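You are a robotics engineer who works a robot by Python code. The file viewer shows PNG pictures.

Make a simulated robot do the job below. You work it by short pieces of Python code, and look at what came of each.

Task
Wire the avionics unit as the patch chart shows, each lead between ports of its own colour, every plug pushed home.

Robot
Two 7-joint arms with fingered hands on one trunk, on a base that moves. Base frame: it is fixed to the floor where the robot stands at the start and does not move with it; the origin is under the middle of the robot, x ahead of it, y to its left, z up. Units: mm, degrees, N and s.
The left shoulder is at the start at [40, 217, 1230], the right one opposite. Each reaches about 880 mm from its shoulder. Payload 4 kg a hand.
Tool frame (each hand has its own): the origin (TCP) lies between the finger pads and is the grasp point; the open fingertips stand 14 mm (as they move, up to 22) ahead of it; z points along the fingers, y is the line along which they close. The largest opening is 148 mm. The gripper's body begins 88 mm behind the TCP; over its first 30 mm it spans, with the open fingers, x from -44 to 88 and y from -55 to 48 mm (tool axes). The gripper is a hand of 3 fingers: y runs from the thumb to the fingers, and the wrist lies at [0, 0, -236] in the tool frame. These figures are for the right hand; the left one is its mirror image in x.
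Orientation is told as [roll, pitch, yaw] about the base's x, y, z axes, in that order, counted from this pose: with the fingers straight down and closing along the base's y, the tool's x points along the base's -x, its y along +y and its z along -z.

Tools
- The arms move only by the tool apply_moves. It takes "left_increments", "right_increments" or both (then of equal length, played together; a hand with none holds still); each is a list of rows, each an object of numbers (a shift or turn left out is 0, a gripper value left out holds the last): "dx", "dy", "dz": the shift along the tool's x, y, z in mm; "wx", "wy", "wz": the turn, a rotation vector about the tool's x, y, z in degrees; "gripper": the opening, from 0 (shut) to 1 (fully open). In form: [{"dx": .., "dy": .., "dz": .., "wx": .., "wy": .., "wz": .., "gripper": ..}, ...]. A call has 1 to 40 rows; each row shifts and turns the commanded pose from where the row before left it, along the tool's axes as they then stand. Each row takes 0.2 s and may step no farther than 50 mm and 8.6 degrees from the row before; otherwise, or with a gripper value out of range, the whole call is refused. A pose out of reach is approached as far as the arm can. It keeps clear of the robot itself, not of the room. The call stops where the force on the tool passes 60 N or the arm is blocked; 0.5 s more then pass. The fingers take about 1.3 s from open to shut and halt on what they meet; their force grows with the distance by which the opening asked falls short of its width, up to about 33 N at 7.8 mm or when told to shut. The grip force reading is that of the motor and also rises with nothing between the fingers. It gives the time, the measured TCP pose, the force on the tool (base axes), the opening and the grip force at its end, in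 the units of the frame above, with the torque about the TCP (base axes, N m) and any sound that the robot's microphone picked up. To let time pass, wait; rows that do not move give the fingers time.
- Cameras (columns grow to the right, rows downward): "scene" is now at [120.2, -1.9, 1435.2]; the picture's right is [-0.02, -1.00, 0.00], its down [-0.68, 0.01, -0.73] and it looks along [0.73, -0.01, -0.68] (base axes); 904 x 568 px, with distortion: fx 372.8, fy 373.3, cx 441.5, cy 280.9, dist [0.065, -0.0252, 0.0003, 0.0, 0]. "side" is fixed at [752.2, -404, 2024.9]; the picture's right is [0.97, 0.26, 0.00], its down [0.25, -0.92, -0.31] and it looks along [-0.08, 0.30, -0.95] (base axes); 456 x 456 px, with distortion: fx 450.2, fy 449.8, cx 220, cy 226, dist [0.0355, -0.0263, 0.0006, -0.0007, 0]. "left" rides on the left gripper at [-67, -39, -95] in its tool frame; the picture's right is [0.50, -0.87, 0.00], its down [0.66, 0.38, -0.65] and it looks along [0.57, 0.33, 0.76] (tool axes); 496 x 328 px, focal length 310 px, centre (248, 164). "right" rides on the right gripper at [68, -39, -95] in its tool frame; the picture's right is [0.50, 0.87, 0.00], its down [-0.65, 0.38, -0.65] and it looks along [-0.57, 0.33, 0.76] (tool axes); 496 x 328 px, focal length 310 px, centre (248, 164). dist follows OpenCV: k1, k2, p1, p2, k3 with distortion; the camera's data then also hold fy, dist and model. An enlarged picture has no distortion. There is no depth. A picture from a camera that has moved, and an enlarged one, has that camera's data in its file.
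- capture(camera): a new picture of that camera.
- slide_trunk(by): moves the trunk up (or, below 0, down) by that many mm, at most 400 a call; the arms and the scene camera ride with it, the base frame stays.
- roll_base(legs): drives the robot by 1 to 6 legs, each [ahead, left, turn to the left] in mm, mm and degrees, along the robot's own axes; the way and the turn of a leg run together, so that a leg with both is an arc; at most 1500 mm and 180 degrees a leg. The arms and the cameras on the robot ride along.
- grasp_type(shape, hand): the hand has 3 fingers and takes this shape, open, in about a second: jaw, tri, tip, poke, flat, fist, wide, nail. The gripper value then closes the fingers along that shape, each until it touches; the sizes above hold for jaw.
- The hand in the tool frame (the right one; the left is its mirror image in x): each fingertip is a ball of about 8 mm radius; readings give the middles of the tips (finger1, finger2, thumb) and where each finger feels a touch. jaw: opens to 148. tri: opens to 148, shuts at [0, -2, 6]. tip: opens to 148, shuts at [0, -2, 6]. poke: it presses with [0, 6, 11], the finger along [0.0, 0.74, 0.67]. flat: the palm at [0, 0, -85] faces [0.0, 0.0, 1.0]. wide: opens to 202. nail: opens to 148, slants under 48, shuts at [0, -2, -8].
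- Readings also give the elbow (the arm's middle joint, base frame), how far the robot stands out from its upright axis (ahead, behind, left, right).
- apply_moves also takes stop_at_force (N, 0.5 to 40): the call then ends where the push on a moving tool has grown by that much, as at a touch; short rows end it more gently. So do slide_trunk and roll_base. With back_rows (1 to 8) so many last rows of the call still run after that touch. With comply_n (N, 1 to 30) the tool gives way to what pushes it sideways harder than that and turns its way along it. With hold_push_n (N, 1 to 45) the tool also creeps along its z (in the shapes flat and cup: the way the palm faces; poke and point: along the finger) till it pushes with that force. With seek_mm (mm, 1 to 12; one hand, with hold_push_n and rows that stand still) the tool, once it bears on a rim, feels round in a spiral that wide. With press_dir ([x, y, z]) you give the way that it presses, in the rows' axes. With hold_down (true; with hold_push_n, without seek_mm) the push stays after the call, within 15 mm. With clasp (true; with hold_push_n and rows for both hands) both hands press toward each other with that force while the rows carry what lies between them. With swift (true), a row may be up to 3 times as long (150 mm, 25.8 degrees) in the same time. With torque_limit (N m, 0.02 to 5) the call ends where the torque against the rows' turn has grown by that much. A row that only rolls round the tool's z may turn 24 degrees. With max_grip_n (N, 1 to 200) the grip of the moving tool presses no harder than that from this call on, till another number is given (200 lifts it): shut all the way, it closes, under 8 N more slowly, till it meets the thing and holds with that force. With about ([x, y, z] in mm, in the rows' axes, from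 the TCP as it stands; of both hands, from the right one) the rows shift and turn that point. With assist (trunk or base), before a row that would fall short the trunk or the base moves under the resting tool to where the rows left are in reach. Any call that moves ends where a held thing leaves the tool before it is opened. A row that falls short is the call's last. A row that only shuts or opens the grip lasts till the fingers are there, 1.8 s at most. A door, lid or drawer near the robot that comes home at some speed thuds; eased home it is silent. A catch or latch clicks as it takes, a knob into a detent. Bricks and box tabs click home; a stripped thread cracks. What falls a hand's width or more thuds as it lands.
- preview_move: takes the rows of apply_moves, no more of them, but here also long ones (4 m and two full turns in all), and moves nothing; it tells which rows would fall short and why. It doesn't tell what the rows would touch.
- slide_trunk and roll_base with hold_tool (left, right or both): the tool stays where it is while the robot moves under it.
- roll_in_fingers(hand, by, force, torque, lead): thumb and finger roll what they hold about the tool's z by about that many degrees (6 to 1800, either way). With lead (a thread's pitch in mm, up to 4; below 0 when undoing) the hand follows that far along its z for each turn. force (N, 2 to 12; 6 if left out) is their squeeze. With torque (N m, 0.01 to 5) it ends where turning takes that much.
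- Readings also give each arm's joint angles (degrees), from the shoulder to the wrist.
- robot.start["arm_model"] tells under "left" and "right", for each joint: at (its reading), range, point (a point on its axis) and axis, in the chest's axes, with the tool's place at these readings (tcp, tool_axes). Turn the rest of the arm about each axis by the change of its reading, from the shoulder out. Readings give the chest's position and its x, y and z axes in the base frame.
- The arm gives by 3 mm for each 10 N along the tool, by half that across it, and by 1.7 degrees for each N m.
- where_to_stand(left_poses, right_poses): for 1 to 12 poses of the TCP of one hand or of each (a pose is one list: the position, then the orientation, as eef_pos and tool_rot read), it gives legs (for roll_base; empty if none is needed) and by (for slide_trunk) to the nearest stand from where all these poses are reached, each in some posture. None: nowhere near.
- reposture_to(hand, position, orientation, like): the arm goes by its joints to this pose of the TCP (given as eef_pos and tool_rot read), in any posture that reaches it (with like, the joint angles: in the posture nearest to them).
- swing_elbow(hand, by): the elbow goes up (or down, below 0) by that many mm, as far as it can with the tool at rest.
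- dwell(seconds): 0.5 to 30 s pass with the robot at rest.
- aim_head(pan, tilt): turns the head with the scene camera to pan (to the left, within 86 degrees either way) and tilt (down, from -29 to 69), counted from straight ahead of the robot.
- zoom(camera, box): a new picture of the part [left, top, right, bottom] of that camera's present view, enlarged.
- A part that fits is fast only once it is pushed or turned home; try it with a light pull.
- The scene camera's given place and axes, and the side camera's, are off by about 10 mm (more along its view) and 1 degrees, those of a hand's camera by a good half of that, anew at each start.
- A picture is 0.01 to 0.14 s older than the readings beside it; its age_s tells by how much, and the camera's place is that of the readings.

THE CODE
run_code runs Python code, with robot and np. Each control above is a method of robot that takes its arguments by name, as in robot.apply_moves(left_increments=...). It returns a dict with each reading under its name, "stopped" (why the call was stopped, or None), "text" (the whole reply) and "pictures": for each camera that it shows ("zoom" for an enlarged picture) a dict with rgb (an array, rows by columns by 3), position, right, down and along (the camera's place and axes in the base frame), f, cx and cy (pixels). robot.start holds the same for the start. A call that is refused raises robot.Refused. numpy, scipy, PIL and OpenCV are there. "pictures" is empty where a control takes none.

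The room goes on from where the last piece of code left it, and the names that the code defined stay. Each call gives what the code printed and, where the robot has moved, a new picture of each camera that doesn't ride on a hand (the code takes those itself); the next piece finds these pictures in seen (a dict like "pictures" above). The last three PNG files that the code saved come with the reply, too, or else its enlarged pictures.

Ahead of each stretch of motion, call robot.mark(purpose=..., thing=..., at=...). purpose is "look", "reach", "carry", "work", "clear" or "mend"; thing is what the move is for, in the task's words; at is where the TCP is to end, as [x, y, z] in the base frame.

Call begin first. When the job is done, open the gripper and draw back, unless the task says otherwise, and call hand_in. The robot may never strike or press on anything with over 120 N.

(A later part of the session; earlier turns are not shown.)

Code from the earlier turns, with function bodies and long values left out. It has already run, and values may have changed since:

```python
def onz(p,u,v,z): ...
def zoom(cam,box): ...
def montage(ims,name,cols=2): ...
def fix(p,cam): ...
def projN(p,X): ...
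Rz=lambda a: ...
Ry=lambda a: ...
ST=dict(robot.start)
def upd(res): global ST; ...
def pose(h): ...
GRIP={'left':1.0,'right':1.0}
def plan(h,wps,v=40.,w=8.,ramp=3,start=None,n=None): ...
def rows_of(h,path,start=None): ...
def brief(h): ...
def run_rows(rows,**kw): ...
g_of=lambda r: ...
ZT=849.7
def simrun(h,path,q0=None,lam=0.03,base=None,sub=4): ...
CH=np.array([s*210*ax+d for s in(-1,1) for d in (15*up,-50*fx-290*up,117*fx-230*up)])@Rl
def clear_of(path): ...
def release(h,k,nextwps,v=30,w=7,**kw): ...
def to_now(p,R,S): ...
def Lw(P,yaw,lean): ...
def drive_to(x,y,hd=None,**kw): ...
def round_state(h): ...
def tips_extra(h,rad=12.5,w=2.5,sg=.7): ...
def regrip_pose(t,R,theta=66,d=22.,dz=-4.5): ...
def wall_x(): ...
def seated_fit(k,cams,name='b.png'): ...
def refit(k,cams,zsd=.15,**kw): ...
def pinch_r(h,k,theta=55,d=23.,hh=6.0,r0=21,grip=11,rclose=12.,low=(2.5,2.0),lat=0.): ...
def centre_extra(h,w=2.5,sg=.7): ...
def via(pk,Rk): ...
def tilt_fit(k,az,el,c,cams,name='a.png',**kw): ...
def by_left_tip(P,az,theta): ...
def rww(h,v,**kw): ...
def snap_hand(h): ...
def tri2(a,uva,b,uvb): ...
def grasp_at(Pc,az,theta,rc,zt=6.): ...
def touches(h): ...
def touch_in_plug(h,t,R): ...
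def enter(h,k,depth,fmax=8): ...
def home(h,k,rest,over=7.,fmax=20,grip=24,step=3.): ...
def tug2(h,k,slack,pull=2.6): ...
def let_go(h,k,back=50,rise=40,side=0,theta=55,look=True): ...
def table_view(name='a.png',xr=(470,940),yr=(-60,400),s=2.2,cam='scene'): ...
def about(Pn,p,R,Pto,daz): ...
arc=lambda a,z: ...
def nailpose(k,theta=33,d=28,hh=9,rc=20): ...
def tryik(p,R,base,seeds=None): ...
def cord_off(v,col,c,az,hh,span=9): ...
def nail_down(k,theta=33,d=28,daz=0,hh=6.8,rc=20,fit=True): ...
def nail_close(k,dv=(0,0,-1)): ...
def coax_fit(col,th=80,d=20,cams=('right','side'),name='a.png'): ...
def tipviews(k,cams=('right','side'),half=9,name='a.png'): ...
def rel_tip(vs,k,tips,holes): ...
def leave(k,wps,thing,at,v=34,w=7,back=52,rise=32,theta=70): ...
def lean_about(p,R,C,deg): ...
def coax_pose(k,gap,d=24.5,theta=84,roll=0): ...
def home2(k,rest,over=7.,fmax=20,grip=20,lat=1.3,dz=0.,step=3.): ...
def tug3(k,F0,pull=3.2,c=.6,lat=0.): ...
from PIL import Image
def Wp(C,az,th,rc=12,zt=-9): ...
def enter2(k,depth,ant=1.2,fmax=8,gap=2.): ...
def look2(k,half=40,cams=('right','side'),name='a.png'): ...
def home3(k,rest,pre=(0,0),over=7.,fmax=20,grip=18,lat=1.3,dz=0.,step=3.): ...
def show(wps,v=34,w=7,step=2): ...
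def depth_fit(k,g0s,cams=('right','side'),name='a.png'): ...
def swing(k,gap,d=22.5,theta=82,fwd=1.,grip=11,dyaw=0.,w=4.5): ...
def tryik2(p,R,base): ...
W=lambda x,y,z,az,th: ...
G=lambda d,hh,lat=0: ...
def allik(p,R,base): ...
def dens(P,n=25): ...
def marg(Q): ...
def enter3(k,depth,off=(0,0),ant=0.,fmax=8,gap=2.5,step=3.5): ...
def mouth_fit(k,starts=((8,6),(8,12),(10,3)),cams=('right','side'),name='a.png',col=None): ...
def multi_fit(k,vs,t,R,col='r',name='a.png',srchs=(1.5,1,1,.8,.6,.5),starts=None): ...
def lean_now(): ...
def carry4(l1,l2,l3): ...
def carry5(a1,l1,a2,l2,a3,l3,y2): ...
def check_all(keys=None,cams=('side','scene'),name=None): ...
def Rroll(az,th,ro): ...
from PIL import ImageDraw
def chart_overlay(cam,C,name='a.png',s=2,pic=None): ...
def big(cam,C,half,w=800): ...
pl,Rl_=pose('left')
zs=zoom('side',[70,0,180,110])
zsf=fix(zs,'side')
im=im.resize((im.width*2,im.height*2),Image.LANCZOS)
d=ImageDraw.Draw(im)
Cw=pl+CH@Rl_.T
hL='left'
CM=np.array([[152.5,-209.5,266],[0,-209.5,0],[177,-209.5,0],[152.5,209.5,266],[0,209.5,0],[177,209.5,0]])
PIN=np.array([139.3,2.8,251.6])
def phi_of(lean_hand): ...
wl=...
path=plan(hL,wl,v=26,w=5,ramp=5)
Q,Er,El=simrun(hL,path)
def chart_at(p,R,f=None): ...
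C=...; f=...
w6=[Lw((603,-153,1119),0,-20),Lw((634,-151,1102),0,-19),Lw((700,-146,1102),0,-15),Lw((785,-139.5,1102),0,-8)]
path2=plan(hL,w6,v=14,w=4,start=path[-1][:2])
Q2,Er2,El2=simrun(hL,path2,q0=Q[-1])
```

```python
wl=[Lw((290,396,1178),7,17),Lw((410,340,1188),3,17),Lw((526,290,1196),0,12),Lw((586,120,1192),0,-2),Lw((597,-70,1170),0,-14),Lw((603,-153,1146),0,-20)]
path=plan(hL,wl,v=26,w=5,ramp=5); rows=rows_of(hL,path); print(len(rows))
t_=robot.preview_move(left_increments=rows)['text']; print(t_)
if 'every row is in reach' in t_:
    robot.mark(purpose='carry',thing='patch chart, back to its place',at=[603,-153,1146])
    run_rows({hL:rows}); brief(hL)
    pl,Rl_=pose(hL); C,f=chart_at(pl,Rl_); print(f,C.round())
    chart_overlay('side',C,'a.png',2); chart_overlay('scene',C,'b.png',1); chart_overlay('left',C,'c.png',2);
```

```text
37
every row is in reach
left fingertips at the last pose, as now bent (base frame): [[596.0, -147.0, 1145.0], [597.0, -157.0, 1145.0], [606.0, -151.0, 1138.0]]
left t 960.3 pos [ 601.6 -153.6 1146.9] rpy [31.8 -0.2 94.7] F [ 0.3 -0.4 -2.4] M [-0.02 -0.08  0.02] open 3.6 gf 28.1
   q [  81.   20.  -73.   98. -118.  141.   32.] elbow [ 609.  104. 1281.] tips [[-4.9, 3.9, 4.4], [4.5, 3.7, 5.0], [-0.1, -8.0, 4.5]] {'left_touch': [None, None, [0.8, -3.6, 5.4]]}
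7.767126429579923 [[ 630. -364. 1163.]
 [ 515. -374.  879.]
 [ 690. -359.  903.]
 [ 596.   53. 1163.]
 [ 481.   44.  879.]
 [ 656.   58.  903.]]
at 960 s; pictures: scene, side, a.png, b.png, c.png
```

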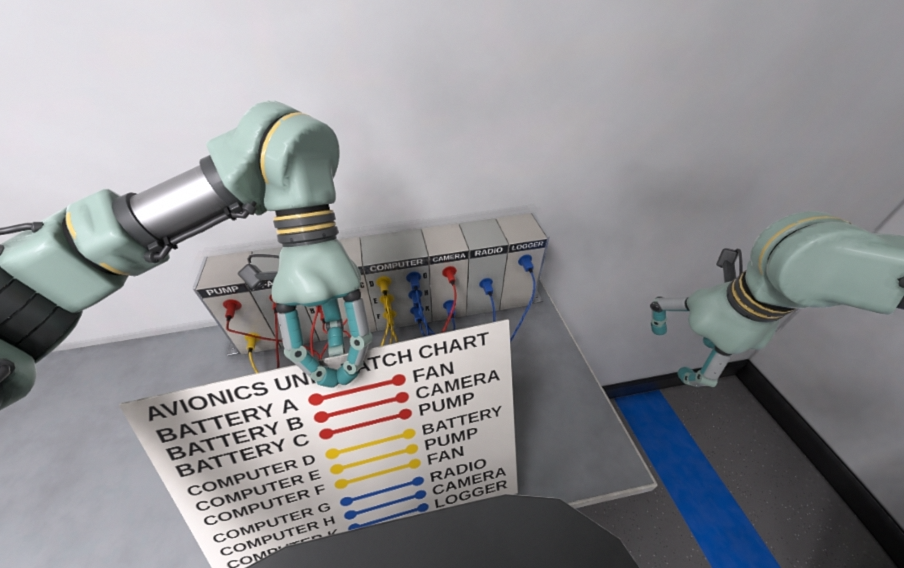

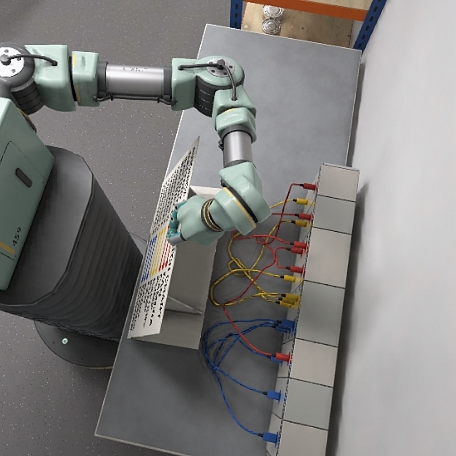

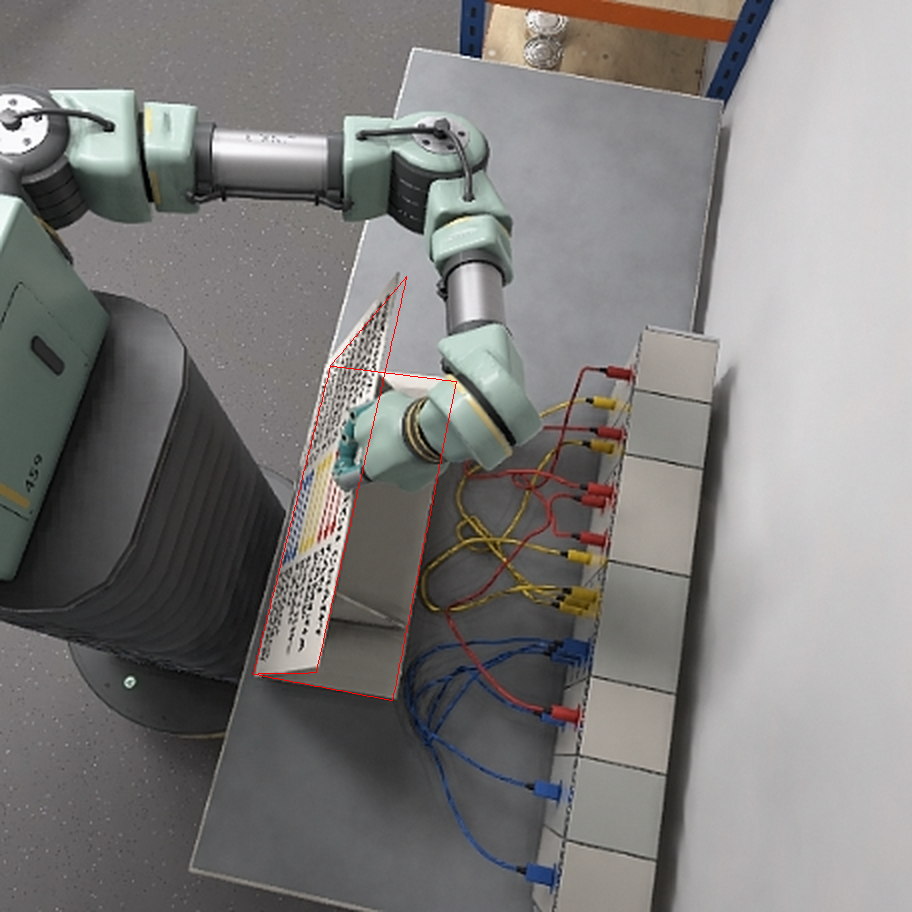

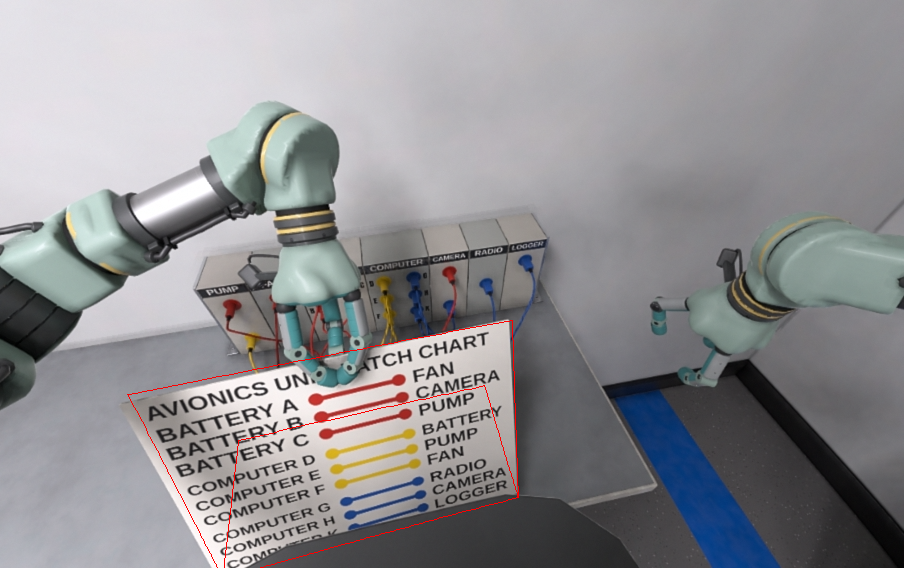

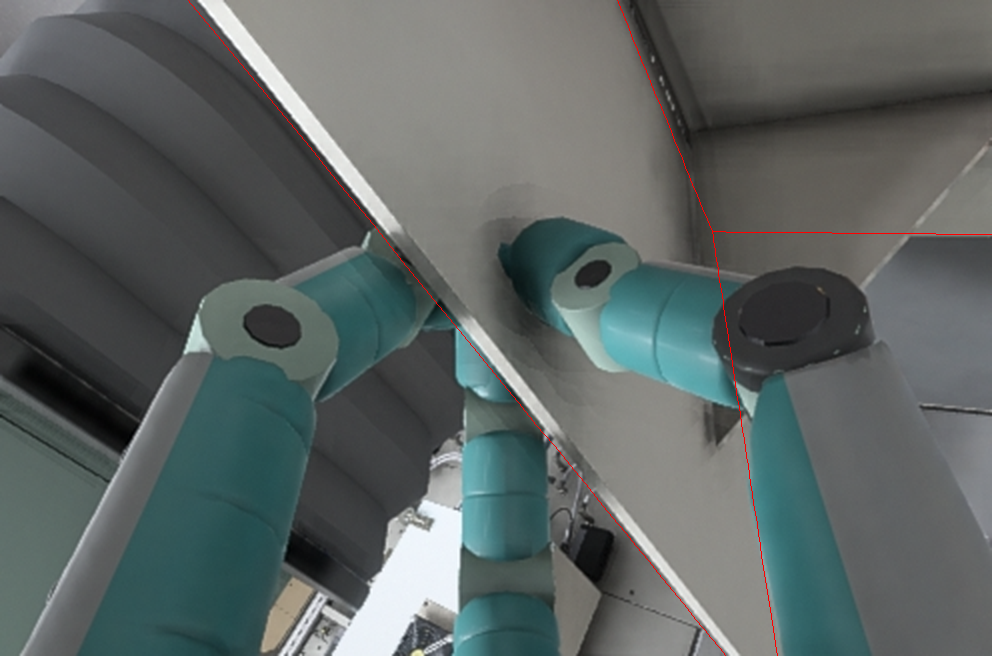

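```python
w6=[Lw((601,-153.5,1121),-.5,-20),Lw((616,-152.5,1111),-.5,-19.5),Lw((633,-151,1102.5),-.5,-19)]
robot.mark(purpose='carry',thing='patch chart, back to its place',at=[633,-151,1102])
path=plan(hL,w6,v=8,w=3,ramp=2); ST.pop(hL+'_mean force',None)
run_rows({hL:rows_of(hL,path)+[dict(dx=0.)]*3},stop_at_force=9); brief(hL); print(ST.get(hL+'_mean force'))
pl,Rl_=pose(hL); C,f=chart_at(pl,Rl_,0.); print(C.round())
def chart_zoom(C,name='a.png',box=(110,150,320,360)):
    z=zoom('side',list(box)); zf=fix(z,'side'); im=Image.fromarray(z['rgb']); im=im.resize((im.width*2,im.height*2),Image.LANCZOS); d=ImageDraw.Draw(im)
    for i,j in [(0,3),(1,4),(2,5),(0,1),(3,4),(1,2),(4,5)]: d.line([tuple((projN(zf,C[x])+.5)*2) for x in (i,j)],fill=(0,255,0))
    im.save(name); return zf
zf=chart_zoom(C)
```

```text
left t 963.7 pos [ 634.1 -152.  1104.1] rpy [31.2 -0.1 94. ] F [ 1.8  0.5 -0.8] M [ 0.03  0.01 -0.04] open 3.6 gf 28.4
   q [  80.   19.  -78.   90. -120.  137.   26.] elbow [ 614.  101. 1274.] tips [[-4.9, 3.9, 4.4], [5.6, 4.0, 3.7], [-0.1, -8.0, 4.5]] {'left_touch': [None, None, [0.0, -4.0, 4.5]]}
[-0.12, 0.21, -1.55]
[[ 662. -363. 1118.]
 [ 510. -373.  852.]
 [ 687. -361.  852.]
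 [ 633.   55. 1118.]
 [ 481.   44.  852.]
 [ 657.   57.  852.]]
at 964 s; pictures: scene, side, a.png
```

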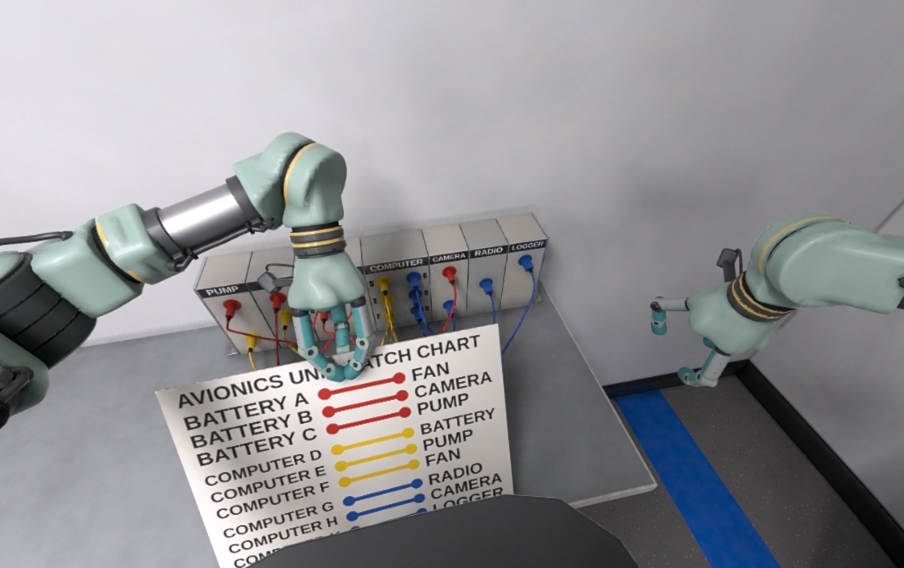

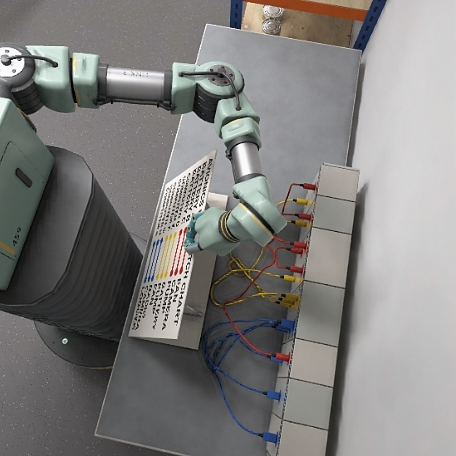

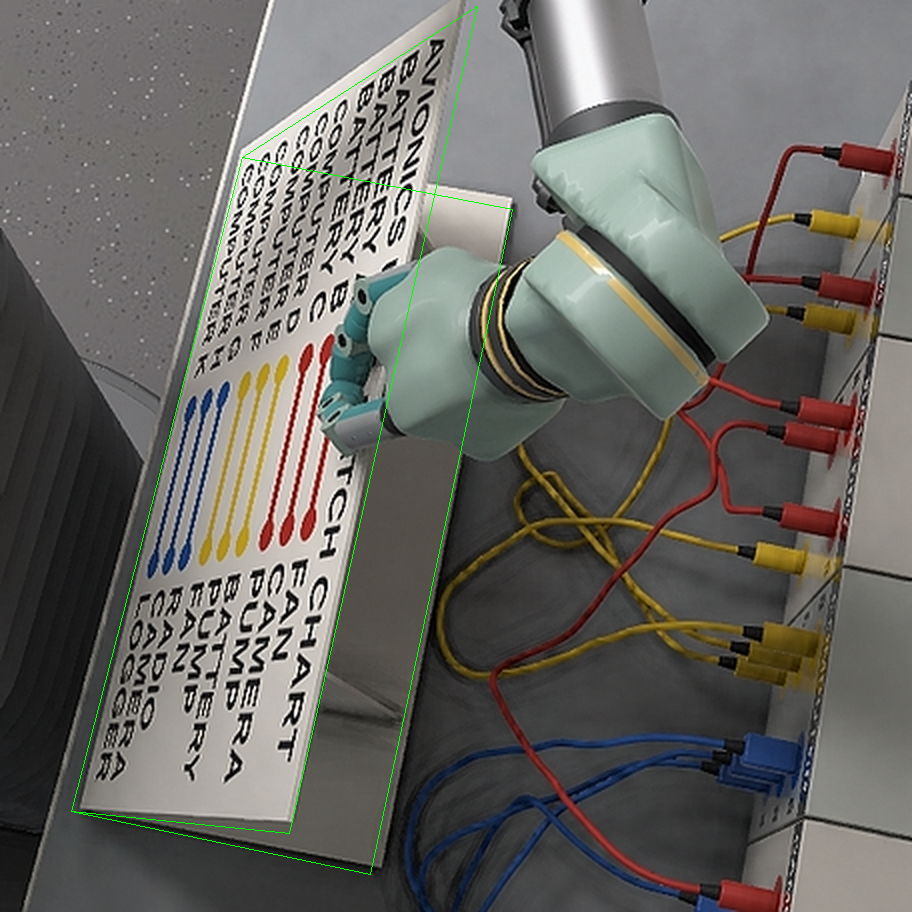

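```python
ux=Rz(4.6)[:,0]; uy=Rz(4.6)[:,1]; P0=np.array([797.6,-138.5,1101.3])
def slide_to(off,z,lean,lat=-3.,yaw=-.8,via=None,**kw):
    P=P0+off*ux+lat*uy; P[2]=z; robot.mark(purpose='carry',thing='patch chart, back to its place',at=P.round().tolist())
    path=plan(hL,(via or [])+[Lw(P,yaw,lean+12)],v=5,w=2.2,ramp=2); ST.pop(hL+'_mean force',None)
    res=run_rows({hL:rows_of(hL,path)+[dict(dx=0.)]*3},stop_at_force=7,**kw); brief(hL); print('mean',ST.get(hL+'_mean force'),'offset',((pose(hL)[0]-P0)@Rz(4.6)).round(1))
    C,f=chart_at(*pose(hL),0.); return chart_zoom(C)
print(((pl-P0)@Rz(4.6)).round(1))
zf=slide_to(-120,1102.,-18,via=[Lw(pl+[2,0,-2.0],-.6,-17.5)])
```

```text
[-164.1   -0.3    2.8]
left t 966.9 pos [ 677.7 -150.8 1100.3] rpy [17.6  0.2 93.7] F [-2.9  0.7  1.4] M [-0.07  0.31 -0.04] open 3.4 gf 27.9
   q [  82.   19.  -78.   91. -129.  132.   27.] elbow [ 612.   98. 1284.] tips [[-4.2, 4.8, 3.5], [5.1, 5.5, 4.8], [0.2, -8.9, 5.0]] {'left_touch': [None, None, [0.4, -4.8, 3.7]]}
mean [-2.2, -0.06, 1.03] offset [-120.5   -2.6   -1. ]
at 967 s; pictures: scene, side, a.png
```

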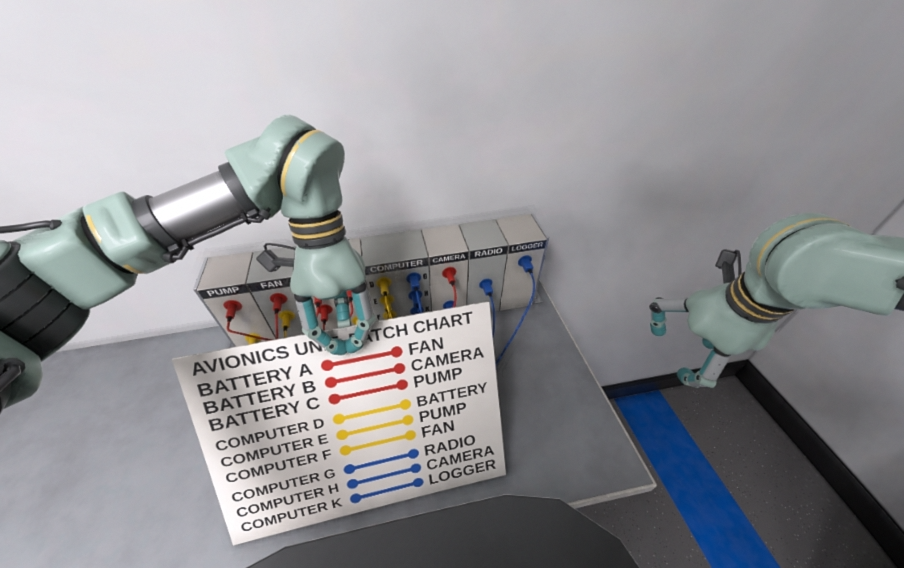

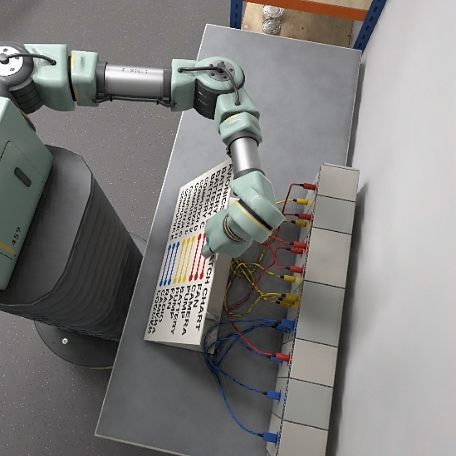

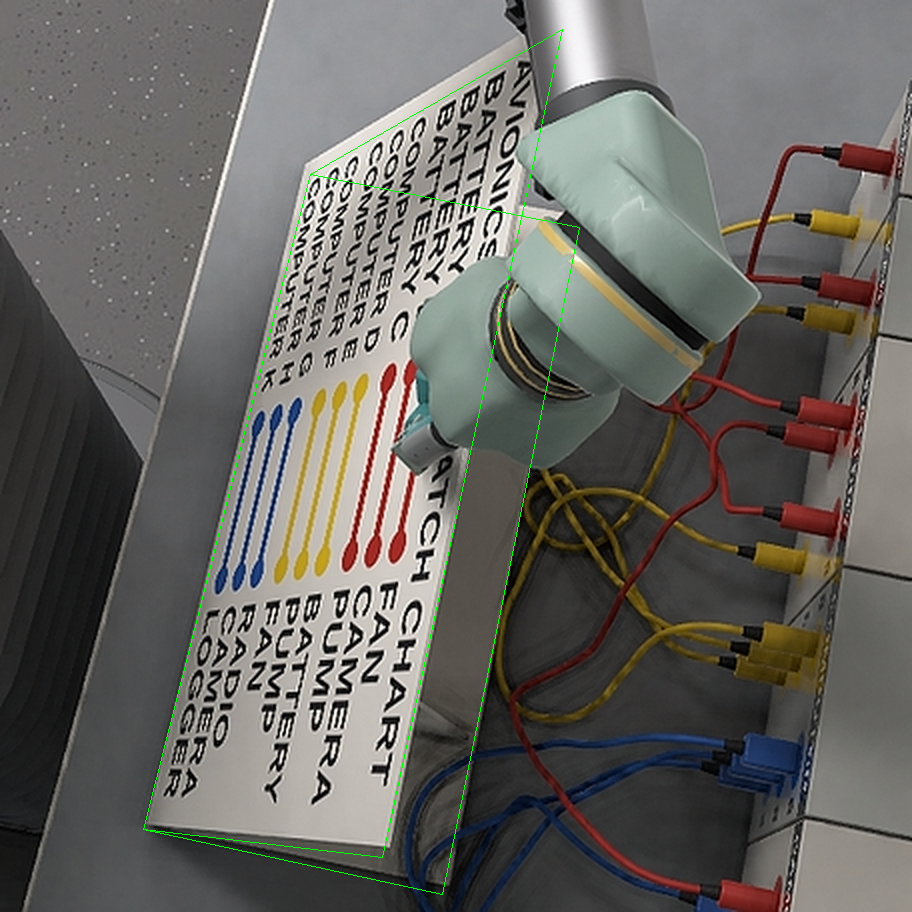

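```python
pl,Rl_=pose(hL)
zf=slide_to(-75,1102.3,-16,lat=-5.,yaw=-1.4,via=[Lw(pl+[3,0,1.8],-.9,-5.6)])
```

```text
left t 970.7 pos [ 723.9 -145.7 1103.4] rpy [15.9  0.1 93.8] F [ 0.2 -0.9 -0.2] M [-0.03  0.26 -0.01] open 3.5 gf 28.0
   q [  85.   17.  -81.   81. -129.  130.   19.] elbow [ 619.   85. 1300.] tips [[-4.2, 4.8, 3.5], [4.9, 4.2, 5.0], [0.2, -8.9, 5.0]] {'left_touch': [None, None, [0.5, -6.1, 3.4]]}
mean [-0.66, -0.3, -1.54] offset [-74.   -1.3   2.1]
at 971 s; pictures: scene, side, a.png
```

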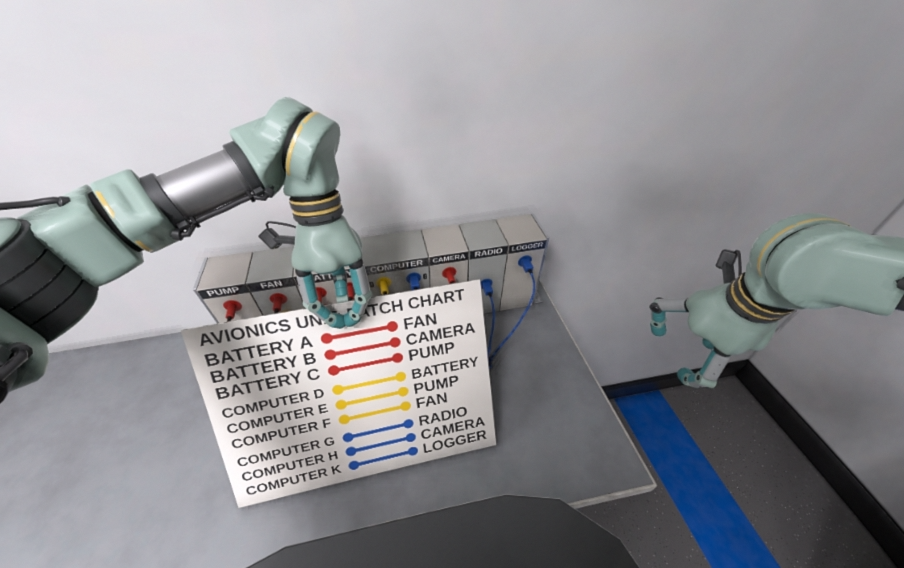

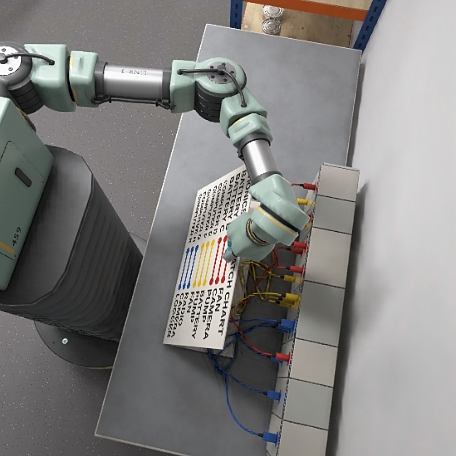

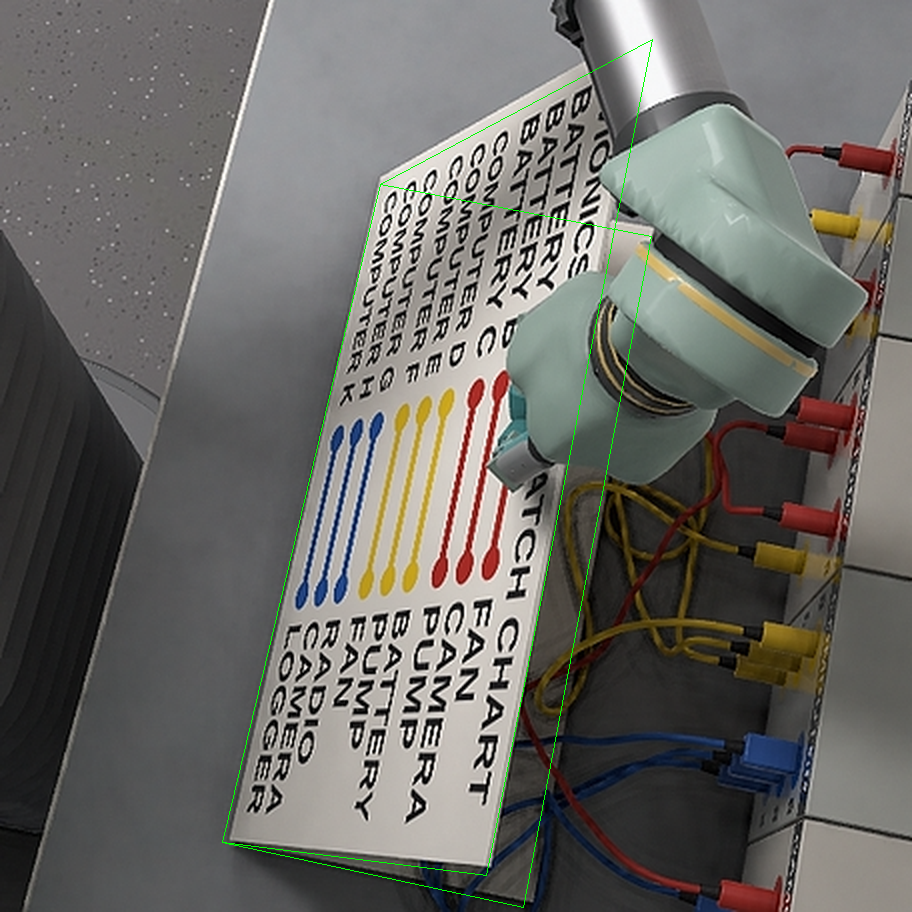

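```python
pl,Rl_=pose(hL)
print(robot.preview_move(left_increments=rows_of(hL,plan(hL,[Lw(P0-20*ux-4*uy+[0,0,.8],-1.4,-3)],v=5,w=2.2,ramp=2)))['text'])
zf=slide_to(-22,1102.2,-15,lat=-4.,yaw=-1.4)
```

```text
every row is in reach
left fingertips at the last pose, as now bent (base frame): [[772.0, -142.0, 1099.0], [773.0, -151.0, 1097.0], [785.0, -145.0, 1094.0]]
left t 974.1 pos [ 775.9 -146.6 1101.3] rpy [15.2 -0.1 93.2] F [-1.9  0.3  1.1] M [-0.02  0.32 -0.02] open 3.4 gf 28.4
   q [  88.   11.  -85.   63. -128.  128.    8.] elbow [ 627.   49. 1315.] tips [[-4.2, 4.8, 3.5], [5.3, 5.2, 4.8], [0.2, -8.9, 5.0]] {'left_touch': [None, None, [-0.6, -6.0, 4.3]]}
mean [-2.15, 0.14, 0.4] offset [-22.3  -6.3   0. ]
at 974 s; pictures: scene, side, a.png
```

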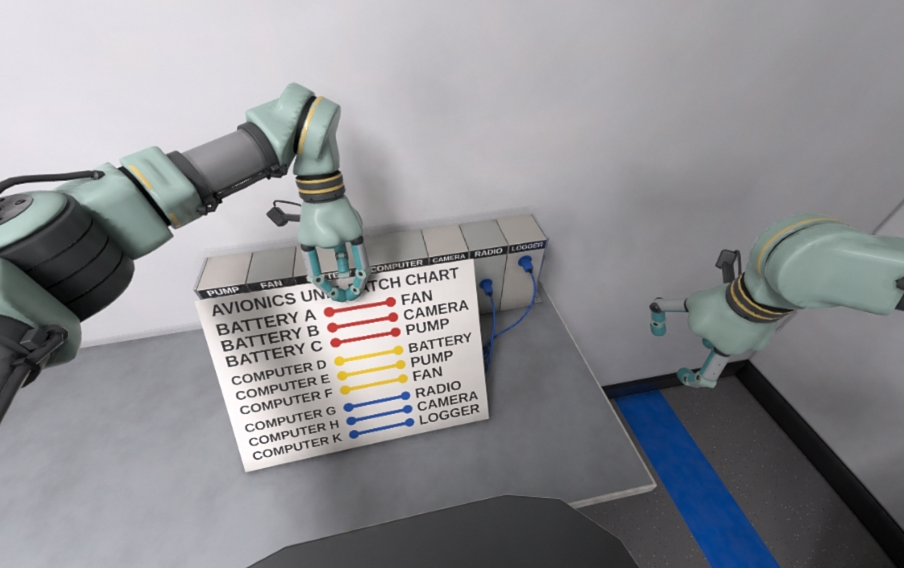

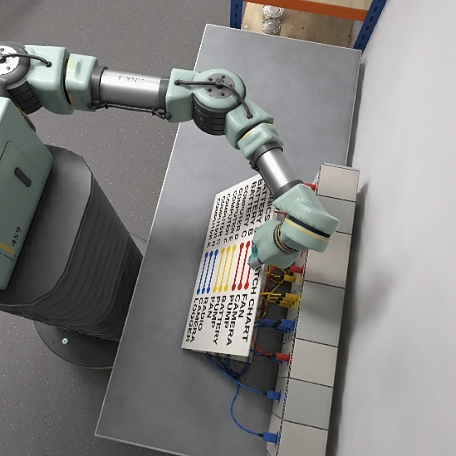

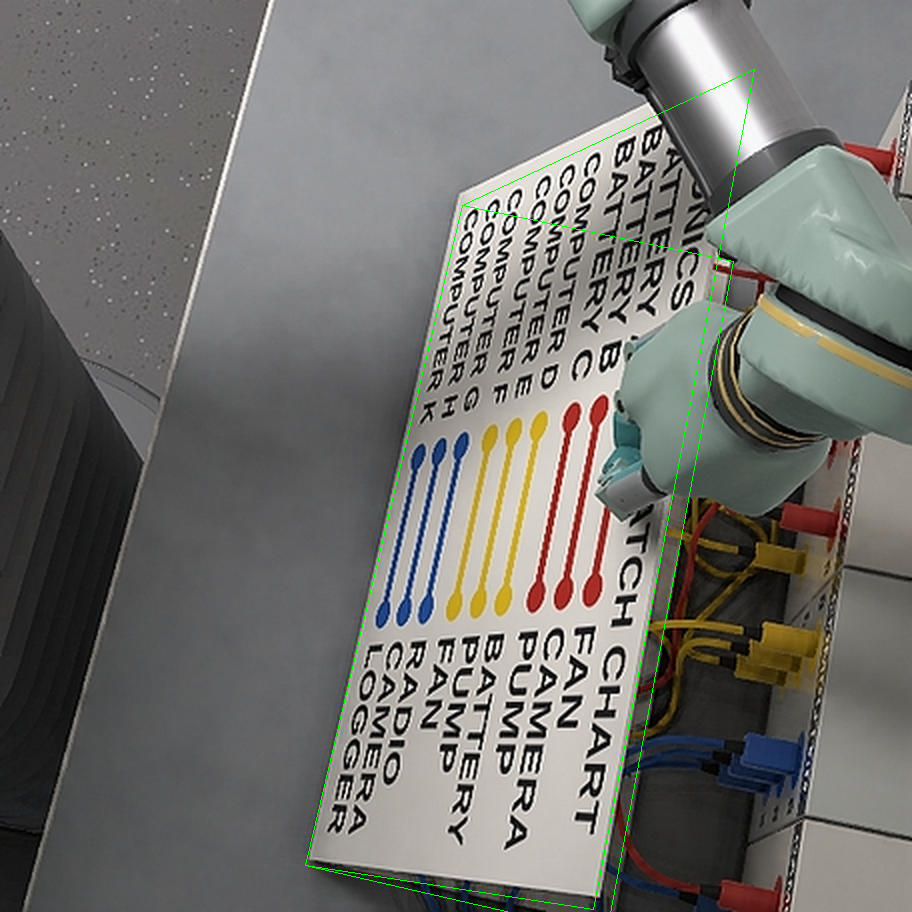

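```python
pl,Rl_=pose(hL)
robot.mark(purpose='clear',thing='patch chart',at=(pl-55*Rl_[:,2]).round().tolist())
GRIP[hL]=g_of(26); path=plan(hL,[(pl-22*Rl_[:,2]+2*ux,Rl_,g_of(28)),(pl-22*Rl_[:,2]+[-8,4,40],Rl_,g_of(32))],v=14,w=4,ramp=2)
rows=[dict(dx=0.,gripper=g_of(15)),dict(dx=0.,gripper=g_of(26))]+rows_of(hL,path)
t_=robot.preview_move(left_increments=rows)['text']; print(t_)
if 'every row is in reach' in t_:
    run_rows({hL:rows},stop_at_force=6); brief(hL)
    C0=np.array([659,-152.5,ZT])+CM@Rz(4.6).T; print(C0.round())
    zf=chart_zoom(C0,box=(160,140,390,370)); chart_overlay('scene',C0,'b.png',1);
```

```text
every row is in reach
left fingertips at the last pose, as now bent (base frame): [[767.0, -138.0, 1160.0], [767.0, -147.0, 1159.0], [780.0, -141.0, 1155.0]]
left t 978.7 pos [ 773.2 -140.8 1162. ] rpy [14.9 -0.1 93.3] F [-0.2 -0.3  0.3] M [ 0.06 -0.02  0.01] open 47.0 gf 0.1
   q [  95.   12.  -86.   64. -125.  133.    6.] elbow [ 625.   54. 1363.] tips [[-27.1, 14.8, 6.2], [27.8, 16.0, 5.8], [-0.4, -31.4, 5.6]] {}
[[ 828. -349. 1116.]
 [ 676. -361.  850.]
 [ 852. -347.  850.]
 [ 794.   69. 1116.]
 [ 642.   56.  850.]
 [ 819.   71.  850.]]
at 979 s; pictures: scene, side, a.png, b.png
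```

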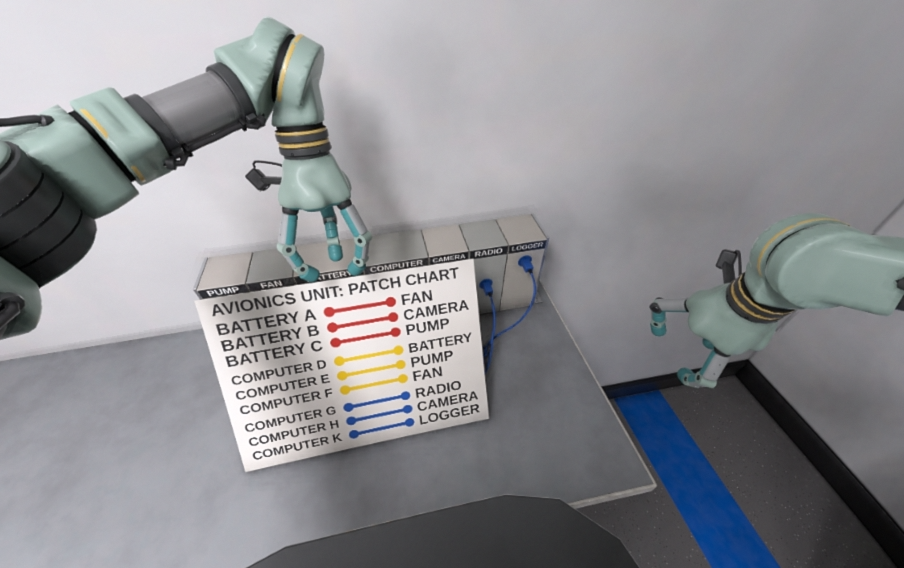

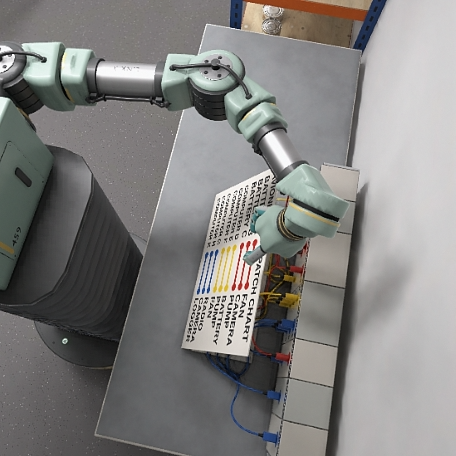

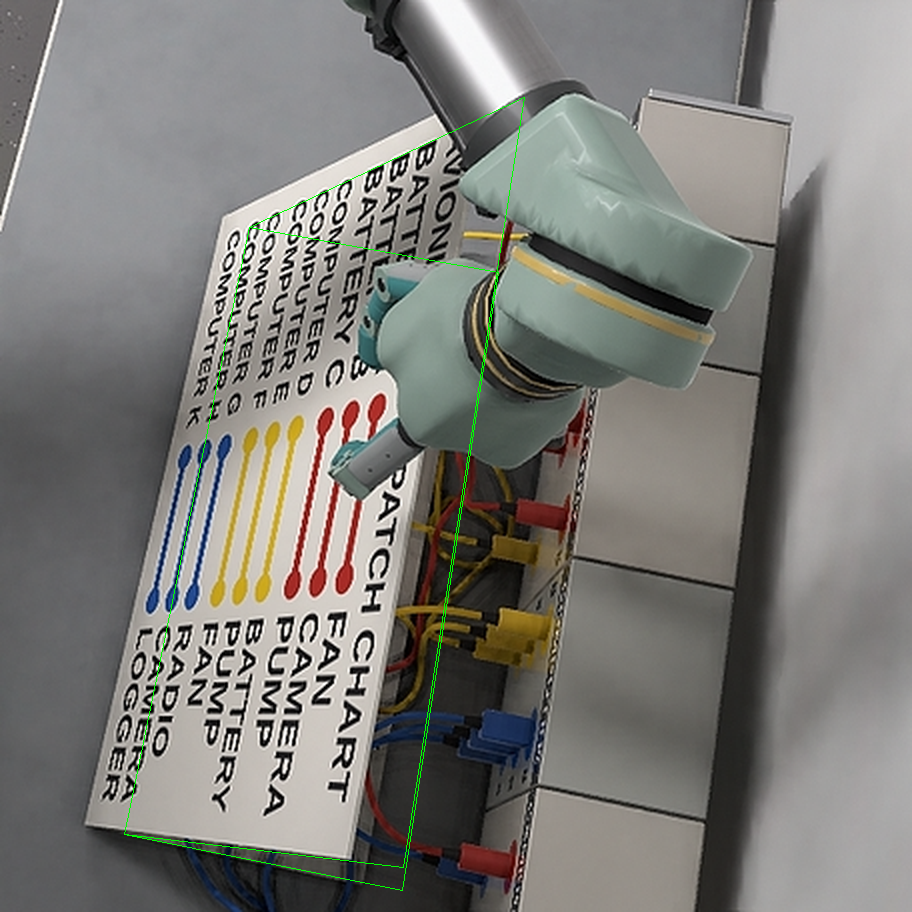

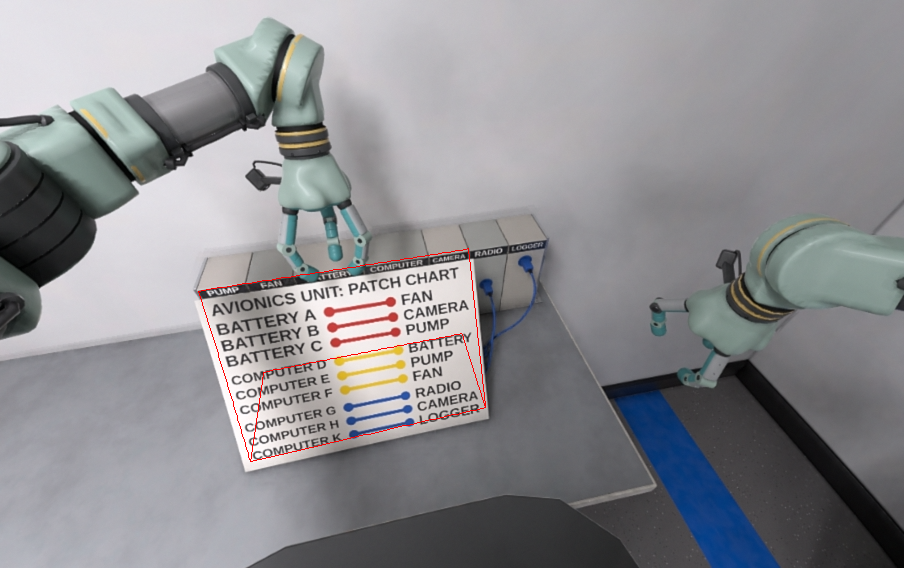

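```python
pl,Rl_=pose(hL)
wl=[Lw((735,-105,1215),-1,2),(np.array([560.,110,1240]),Lw((0,0,0),0,12)[1],1.0)]
wl[0]=(wl[0][0],wl[0][1],g_of(40))
path=plan(hL,wl,v=34,w=6,ramp=3); rowsL=rows_of(hL,path)
rowsR=[dict(dx=0.,gripper=float(g)) for g in np.linspace(GRIP['right'],1.,len(rowsL))]
t_=robot.preview_move(left_increments=rowsL,right_increments=rowsR)['text']; print(t_)
if 'every row is in reach' in t_:
    robot.mark(purpose='clear',thing='patch chart and avionics unit',at=[560,110,1240])
    run_rows({hL:rowsL,'right':rowsR}); brief(hL); brief('right')
    zf=chart_zoom(C0,box=(160,140,390,370))
    ims=check_all(cams=('side',))
    z=zoom('side',[215,165,345,295]); z2=zoom('side',[190,300,346,456])
    montage([np.asarray(Image.fromarray(q['rgb']).resize((800,800),Image.LANCZOS)) for q in (z,z2)],'b.png',2)
```

```text
every row is in reach
left fingertips at the last pose, as now bent (base frame): [[544.0, 136.0, 1234.0], [547.0, 82.0, 1234.0], [593.0, 113.0, 1234.0]]
right fingertips at the last pose, as now bent (base frame): [[647.0, -690.0, 1032.0], [609.0, -635.0, 1020.0], [675.0, -628.0, 1036.0]]
left t 982.5 pos [ 559.8  111.  1238. ] rpy [ 0.   0.3 94.4] F [ 0.3  0.4 -0.2] M [-0.01 -0.04 -0.01] open 147.9 gf 0.1
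   q [ 103.   68.  -73.  127. -122.  141.   11.] elbow [ 403.  324. 1373.] tips [[-71.1, 40.9, 6.3], [70.4, 40.7, 5.3], [0.1, -81.4, 5.8]] {}
right t 982.5 pos [ 643.7 -650.  1031.2] rpy [ -9.7   9.6 124.5] F [ 0.5 -0.9  0.2] M [ 0.04 -0.04  0.  ] open 148.0 gf 0.0
   q [  86.   86.  -99.  125.   95.  -84. -146.] elbow [ 364. -804. 1318.] tips [[71.2, 41.4, 6.1], [-70.8, 41.8, 6.1], [0.3, -82.0, 5.6]] {}
{'PUMPr': (0.2, 44), 'PUMPy': (0.2, 38), 'FANr': (0.0, 44), 'FANy': (-0.0, 33), 'A': (0.2, 13), 'B': (0.2, 12), 'C': (0.1, 25), 'BATy': (-0.1, 12), 'D': (-0.1, 23), 'E': (0.1, 21), 'F': (0.1, 13), 'G': (0.1, 23), 'H': (0.0, 19), 'K': (0.1, 18), 'CAMr': (-0.1, 33), 'CAMb': (0.2, 27), 'RAD': (-0.0, 16), 'LOG': (0.0, 54)}
at 982 s; pictures: scene, side, a.png, b.png
```

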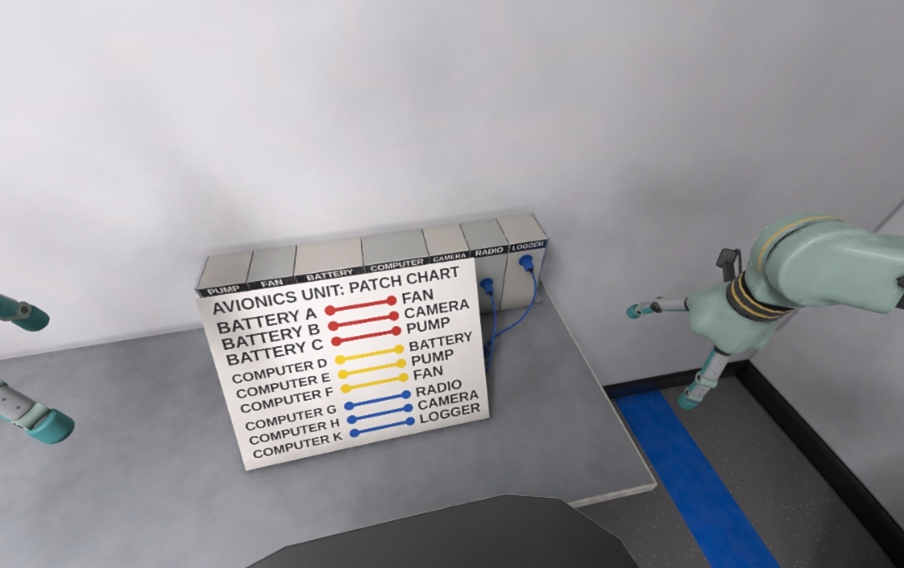

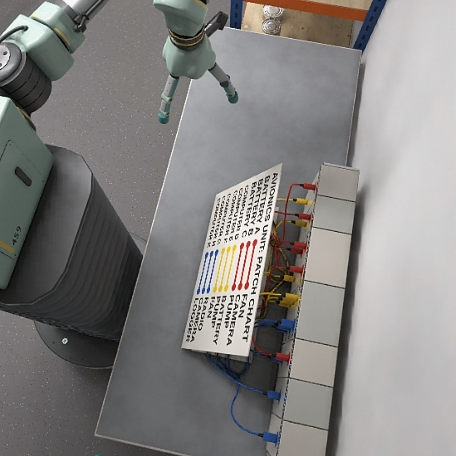

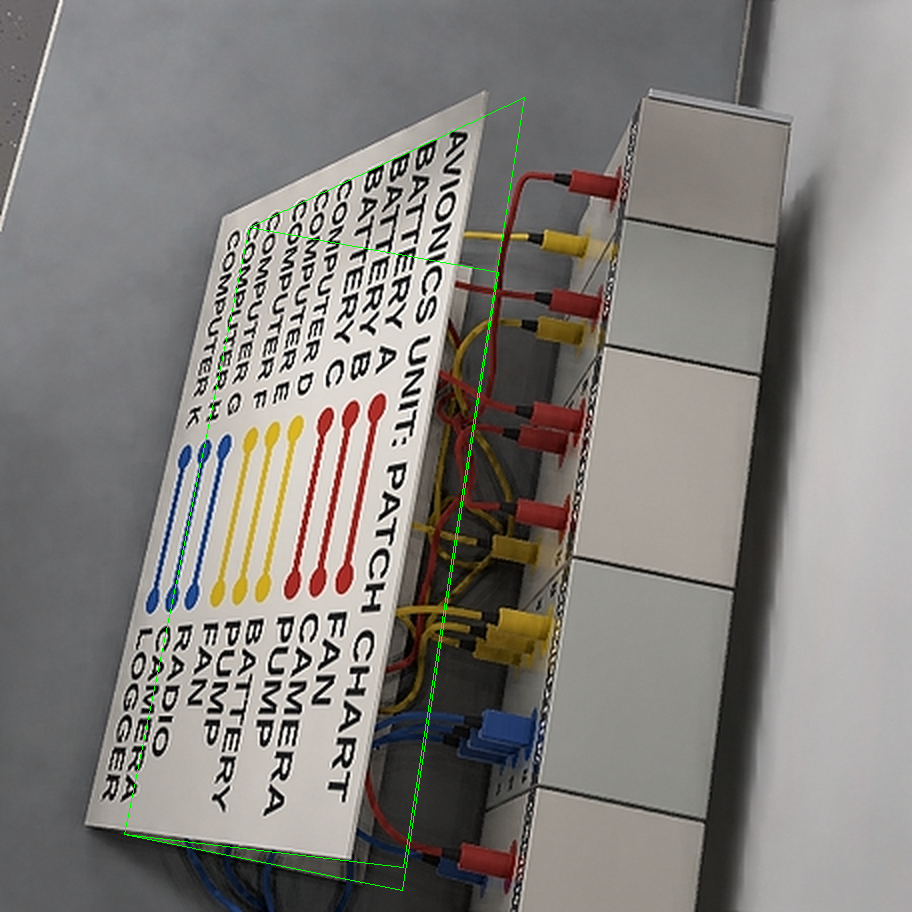

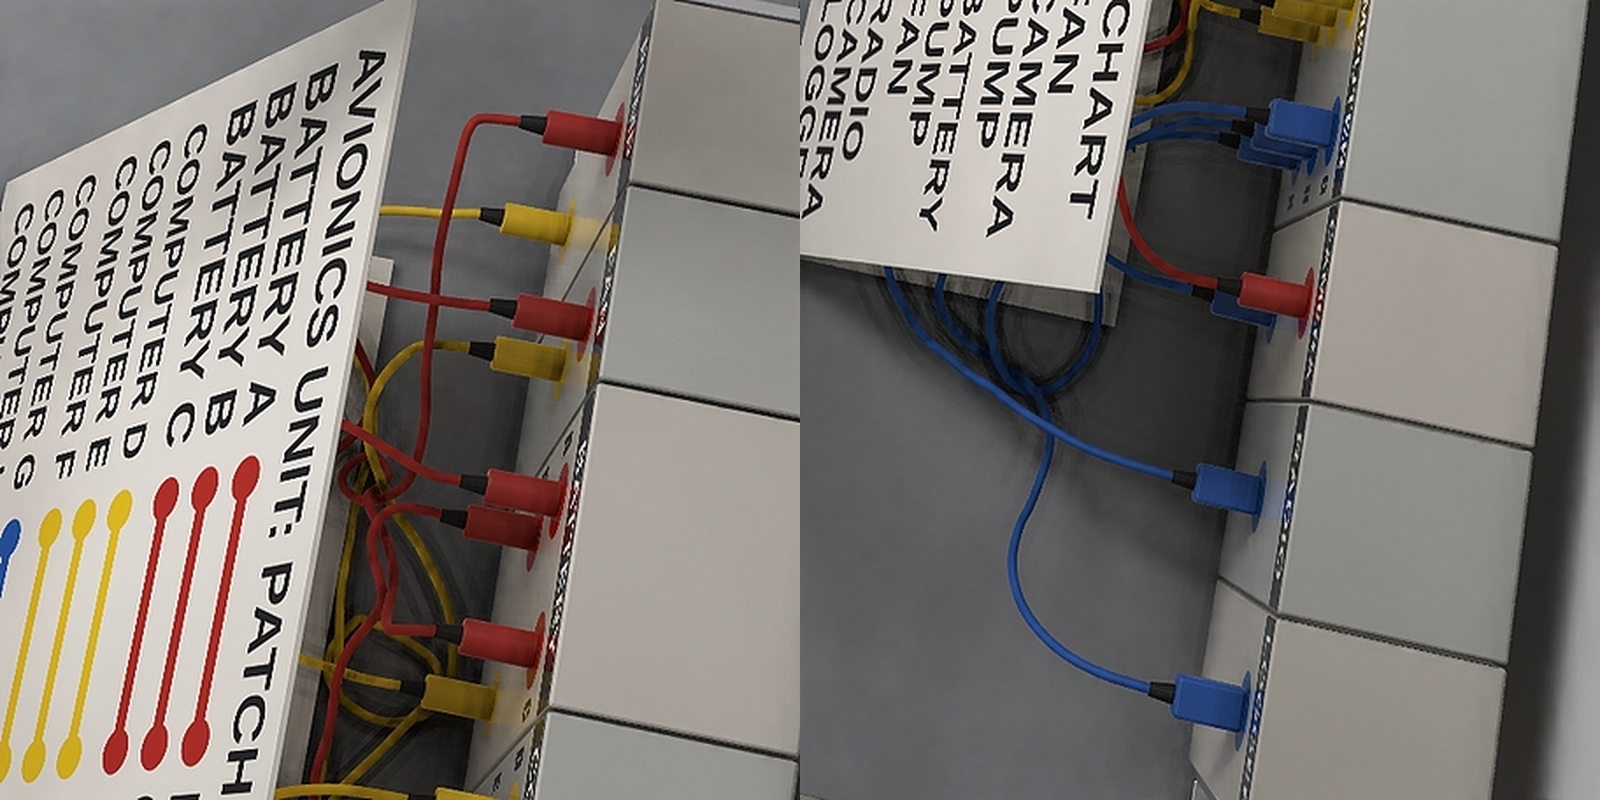

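```python
for nm,uv,i in [('top right',(351,858),0),('foot right',(86,826),1),('top left',(485,92),3),('foot left',(222,216),4)]:
    P=onz(zf,uv[0]/2-.5,uv[1]/2-.5,C0[i][2]); print(nm,(P-C0[i]).round(1),round(float(np.linalg.norm(P-C0[i])),1))
a=zoom('side',[160,140,390,370])['rgb'].astype(float)
upd(robot.dwell(seconds=2))
b=zoom('side',[160,140,390,370])['rgb'].astype(float)
import cv2
ga,gb=[cv2.cvtColor(x[60:420,50:230].astype(np.float32),cv2.COLOR_RGB2GRAY) for x in (a,b)]
print('shift of the chart in px',cv2.phaseCorrelate(ga,gb))
ims=check_all(cams=('side',))
Image.fromarray(b.astype(np.uint8)).resize((912,912),Image.LANCZOS).save('a.png')
```

```text
top right [-25.5  -2.5   0. ] 25.6
foot right [-24.9  -1.4   0. ] 25.0
top left [-21.9  -2.8   0. ] 22.1
foot left [-20.9   3.3   0. ] 21.1
shift of the chart in px ((-0.0009627110067924605, -0.00014537208335241303), 0.9990284873379601)
{'PUMPr': (0.2, 43), 'PUMPy': (0.2, 38), 'FANr': (0.0, 44), 'FANy': (-0.0, 30), 'A': (0.2, 13), 'B': (0.2, 12), 'C': (0.1, 27), 'BATy': (-0.1, 12), 'D': (-0.1, 23), 'E': (0.1, 21), 'F': (0.1, 13), 'G': (0.1, 23), 'H': (0.0, 19), 'K': (0.1, 18), 'CAMr': (-0.1, 32), 'CAMb': (0.2, 27), 'RAD': (-0.0, 16), 'LOG': (0.0, 55)}
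at 984 s; pictures: scene, side, a.png
```

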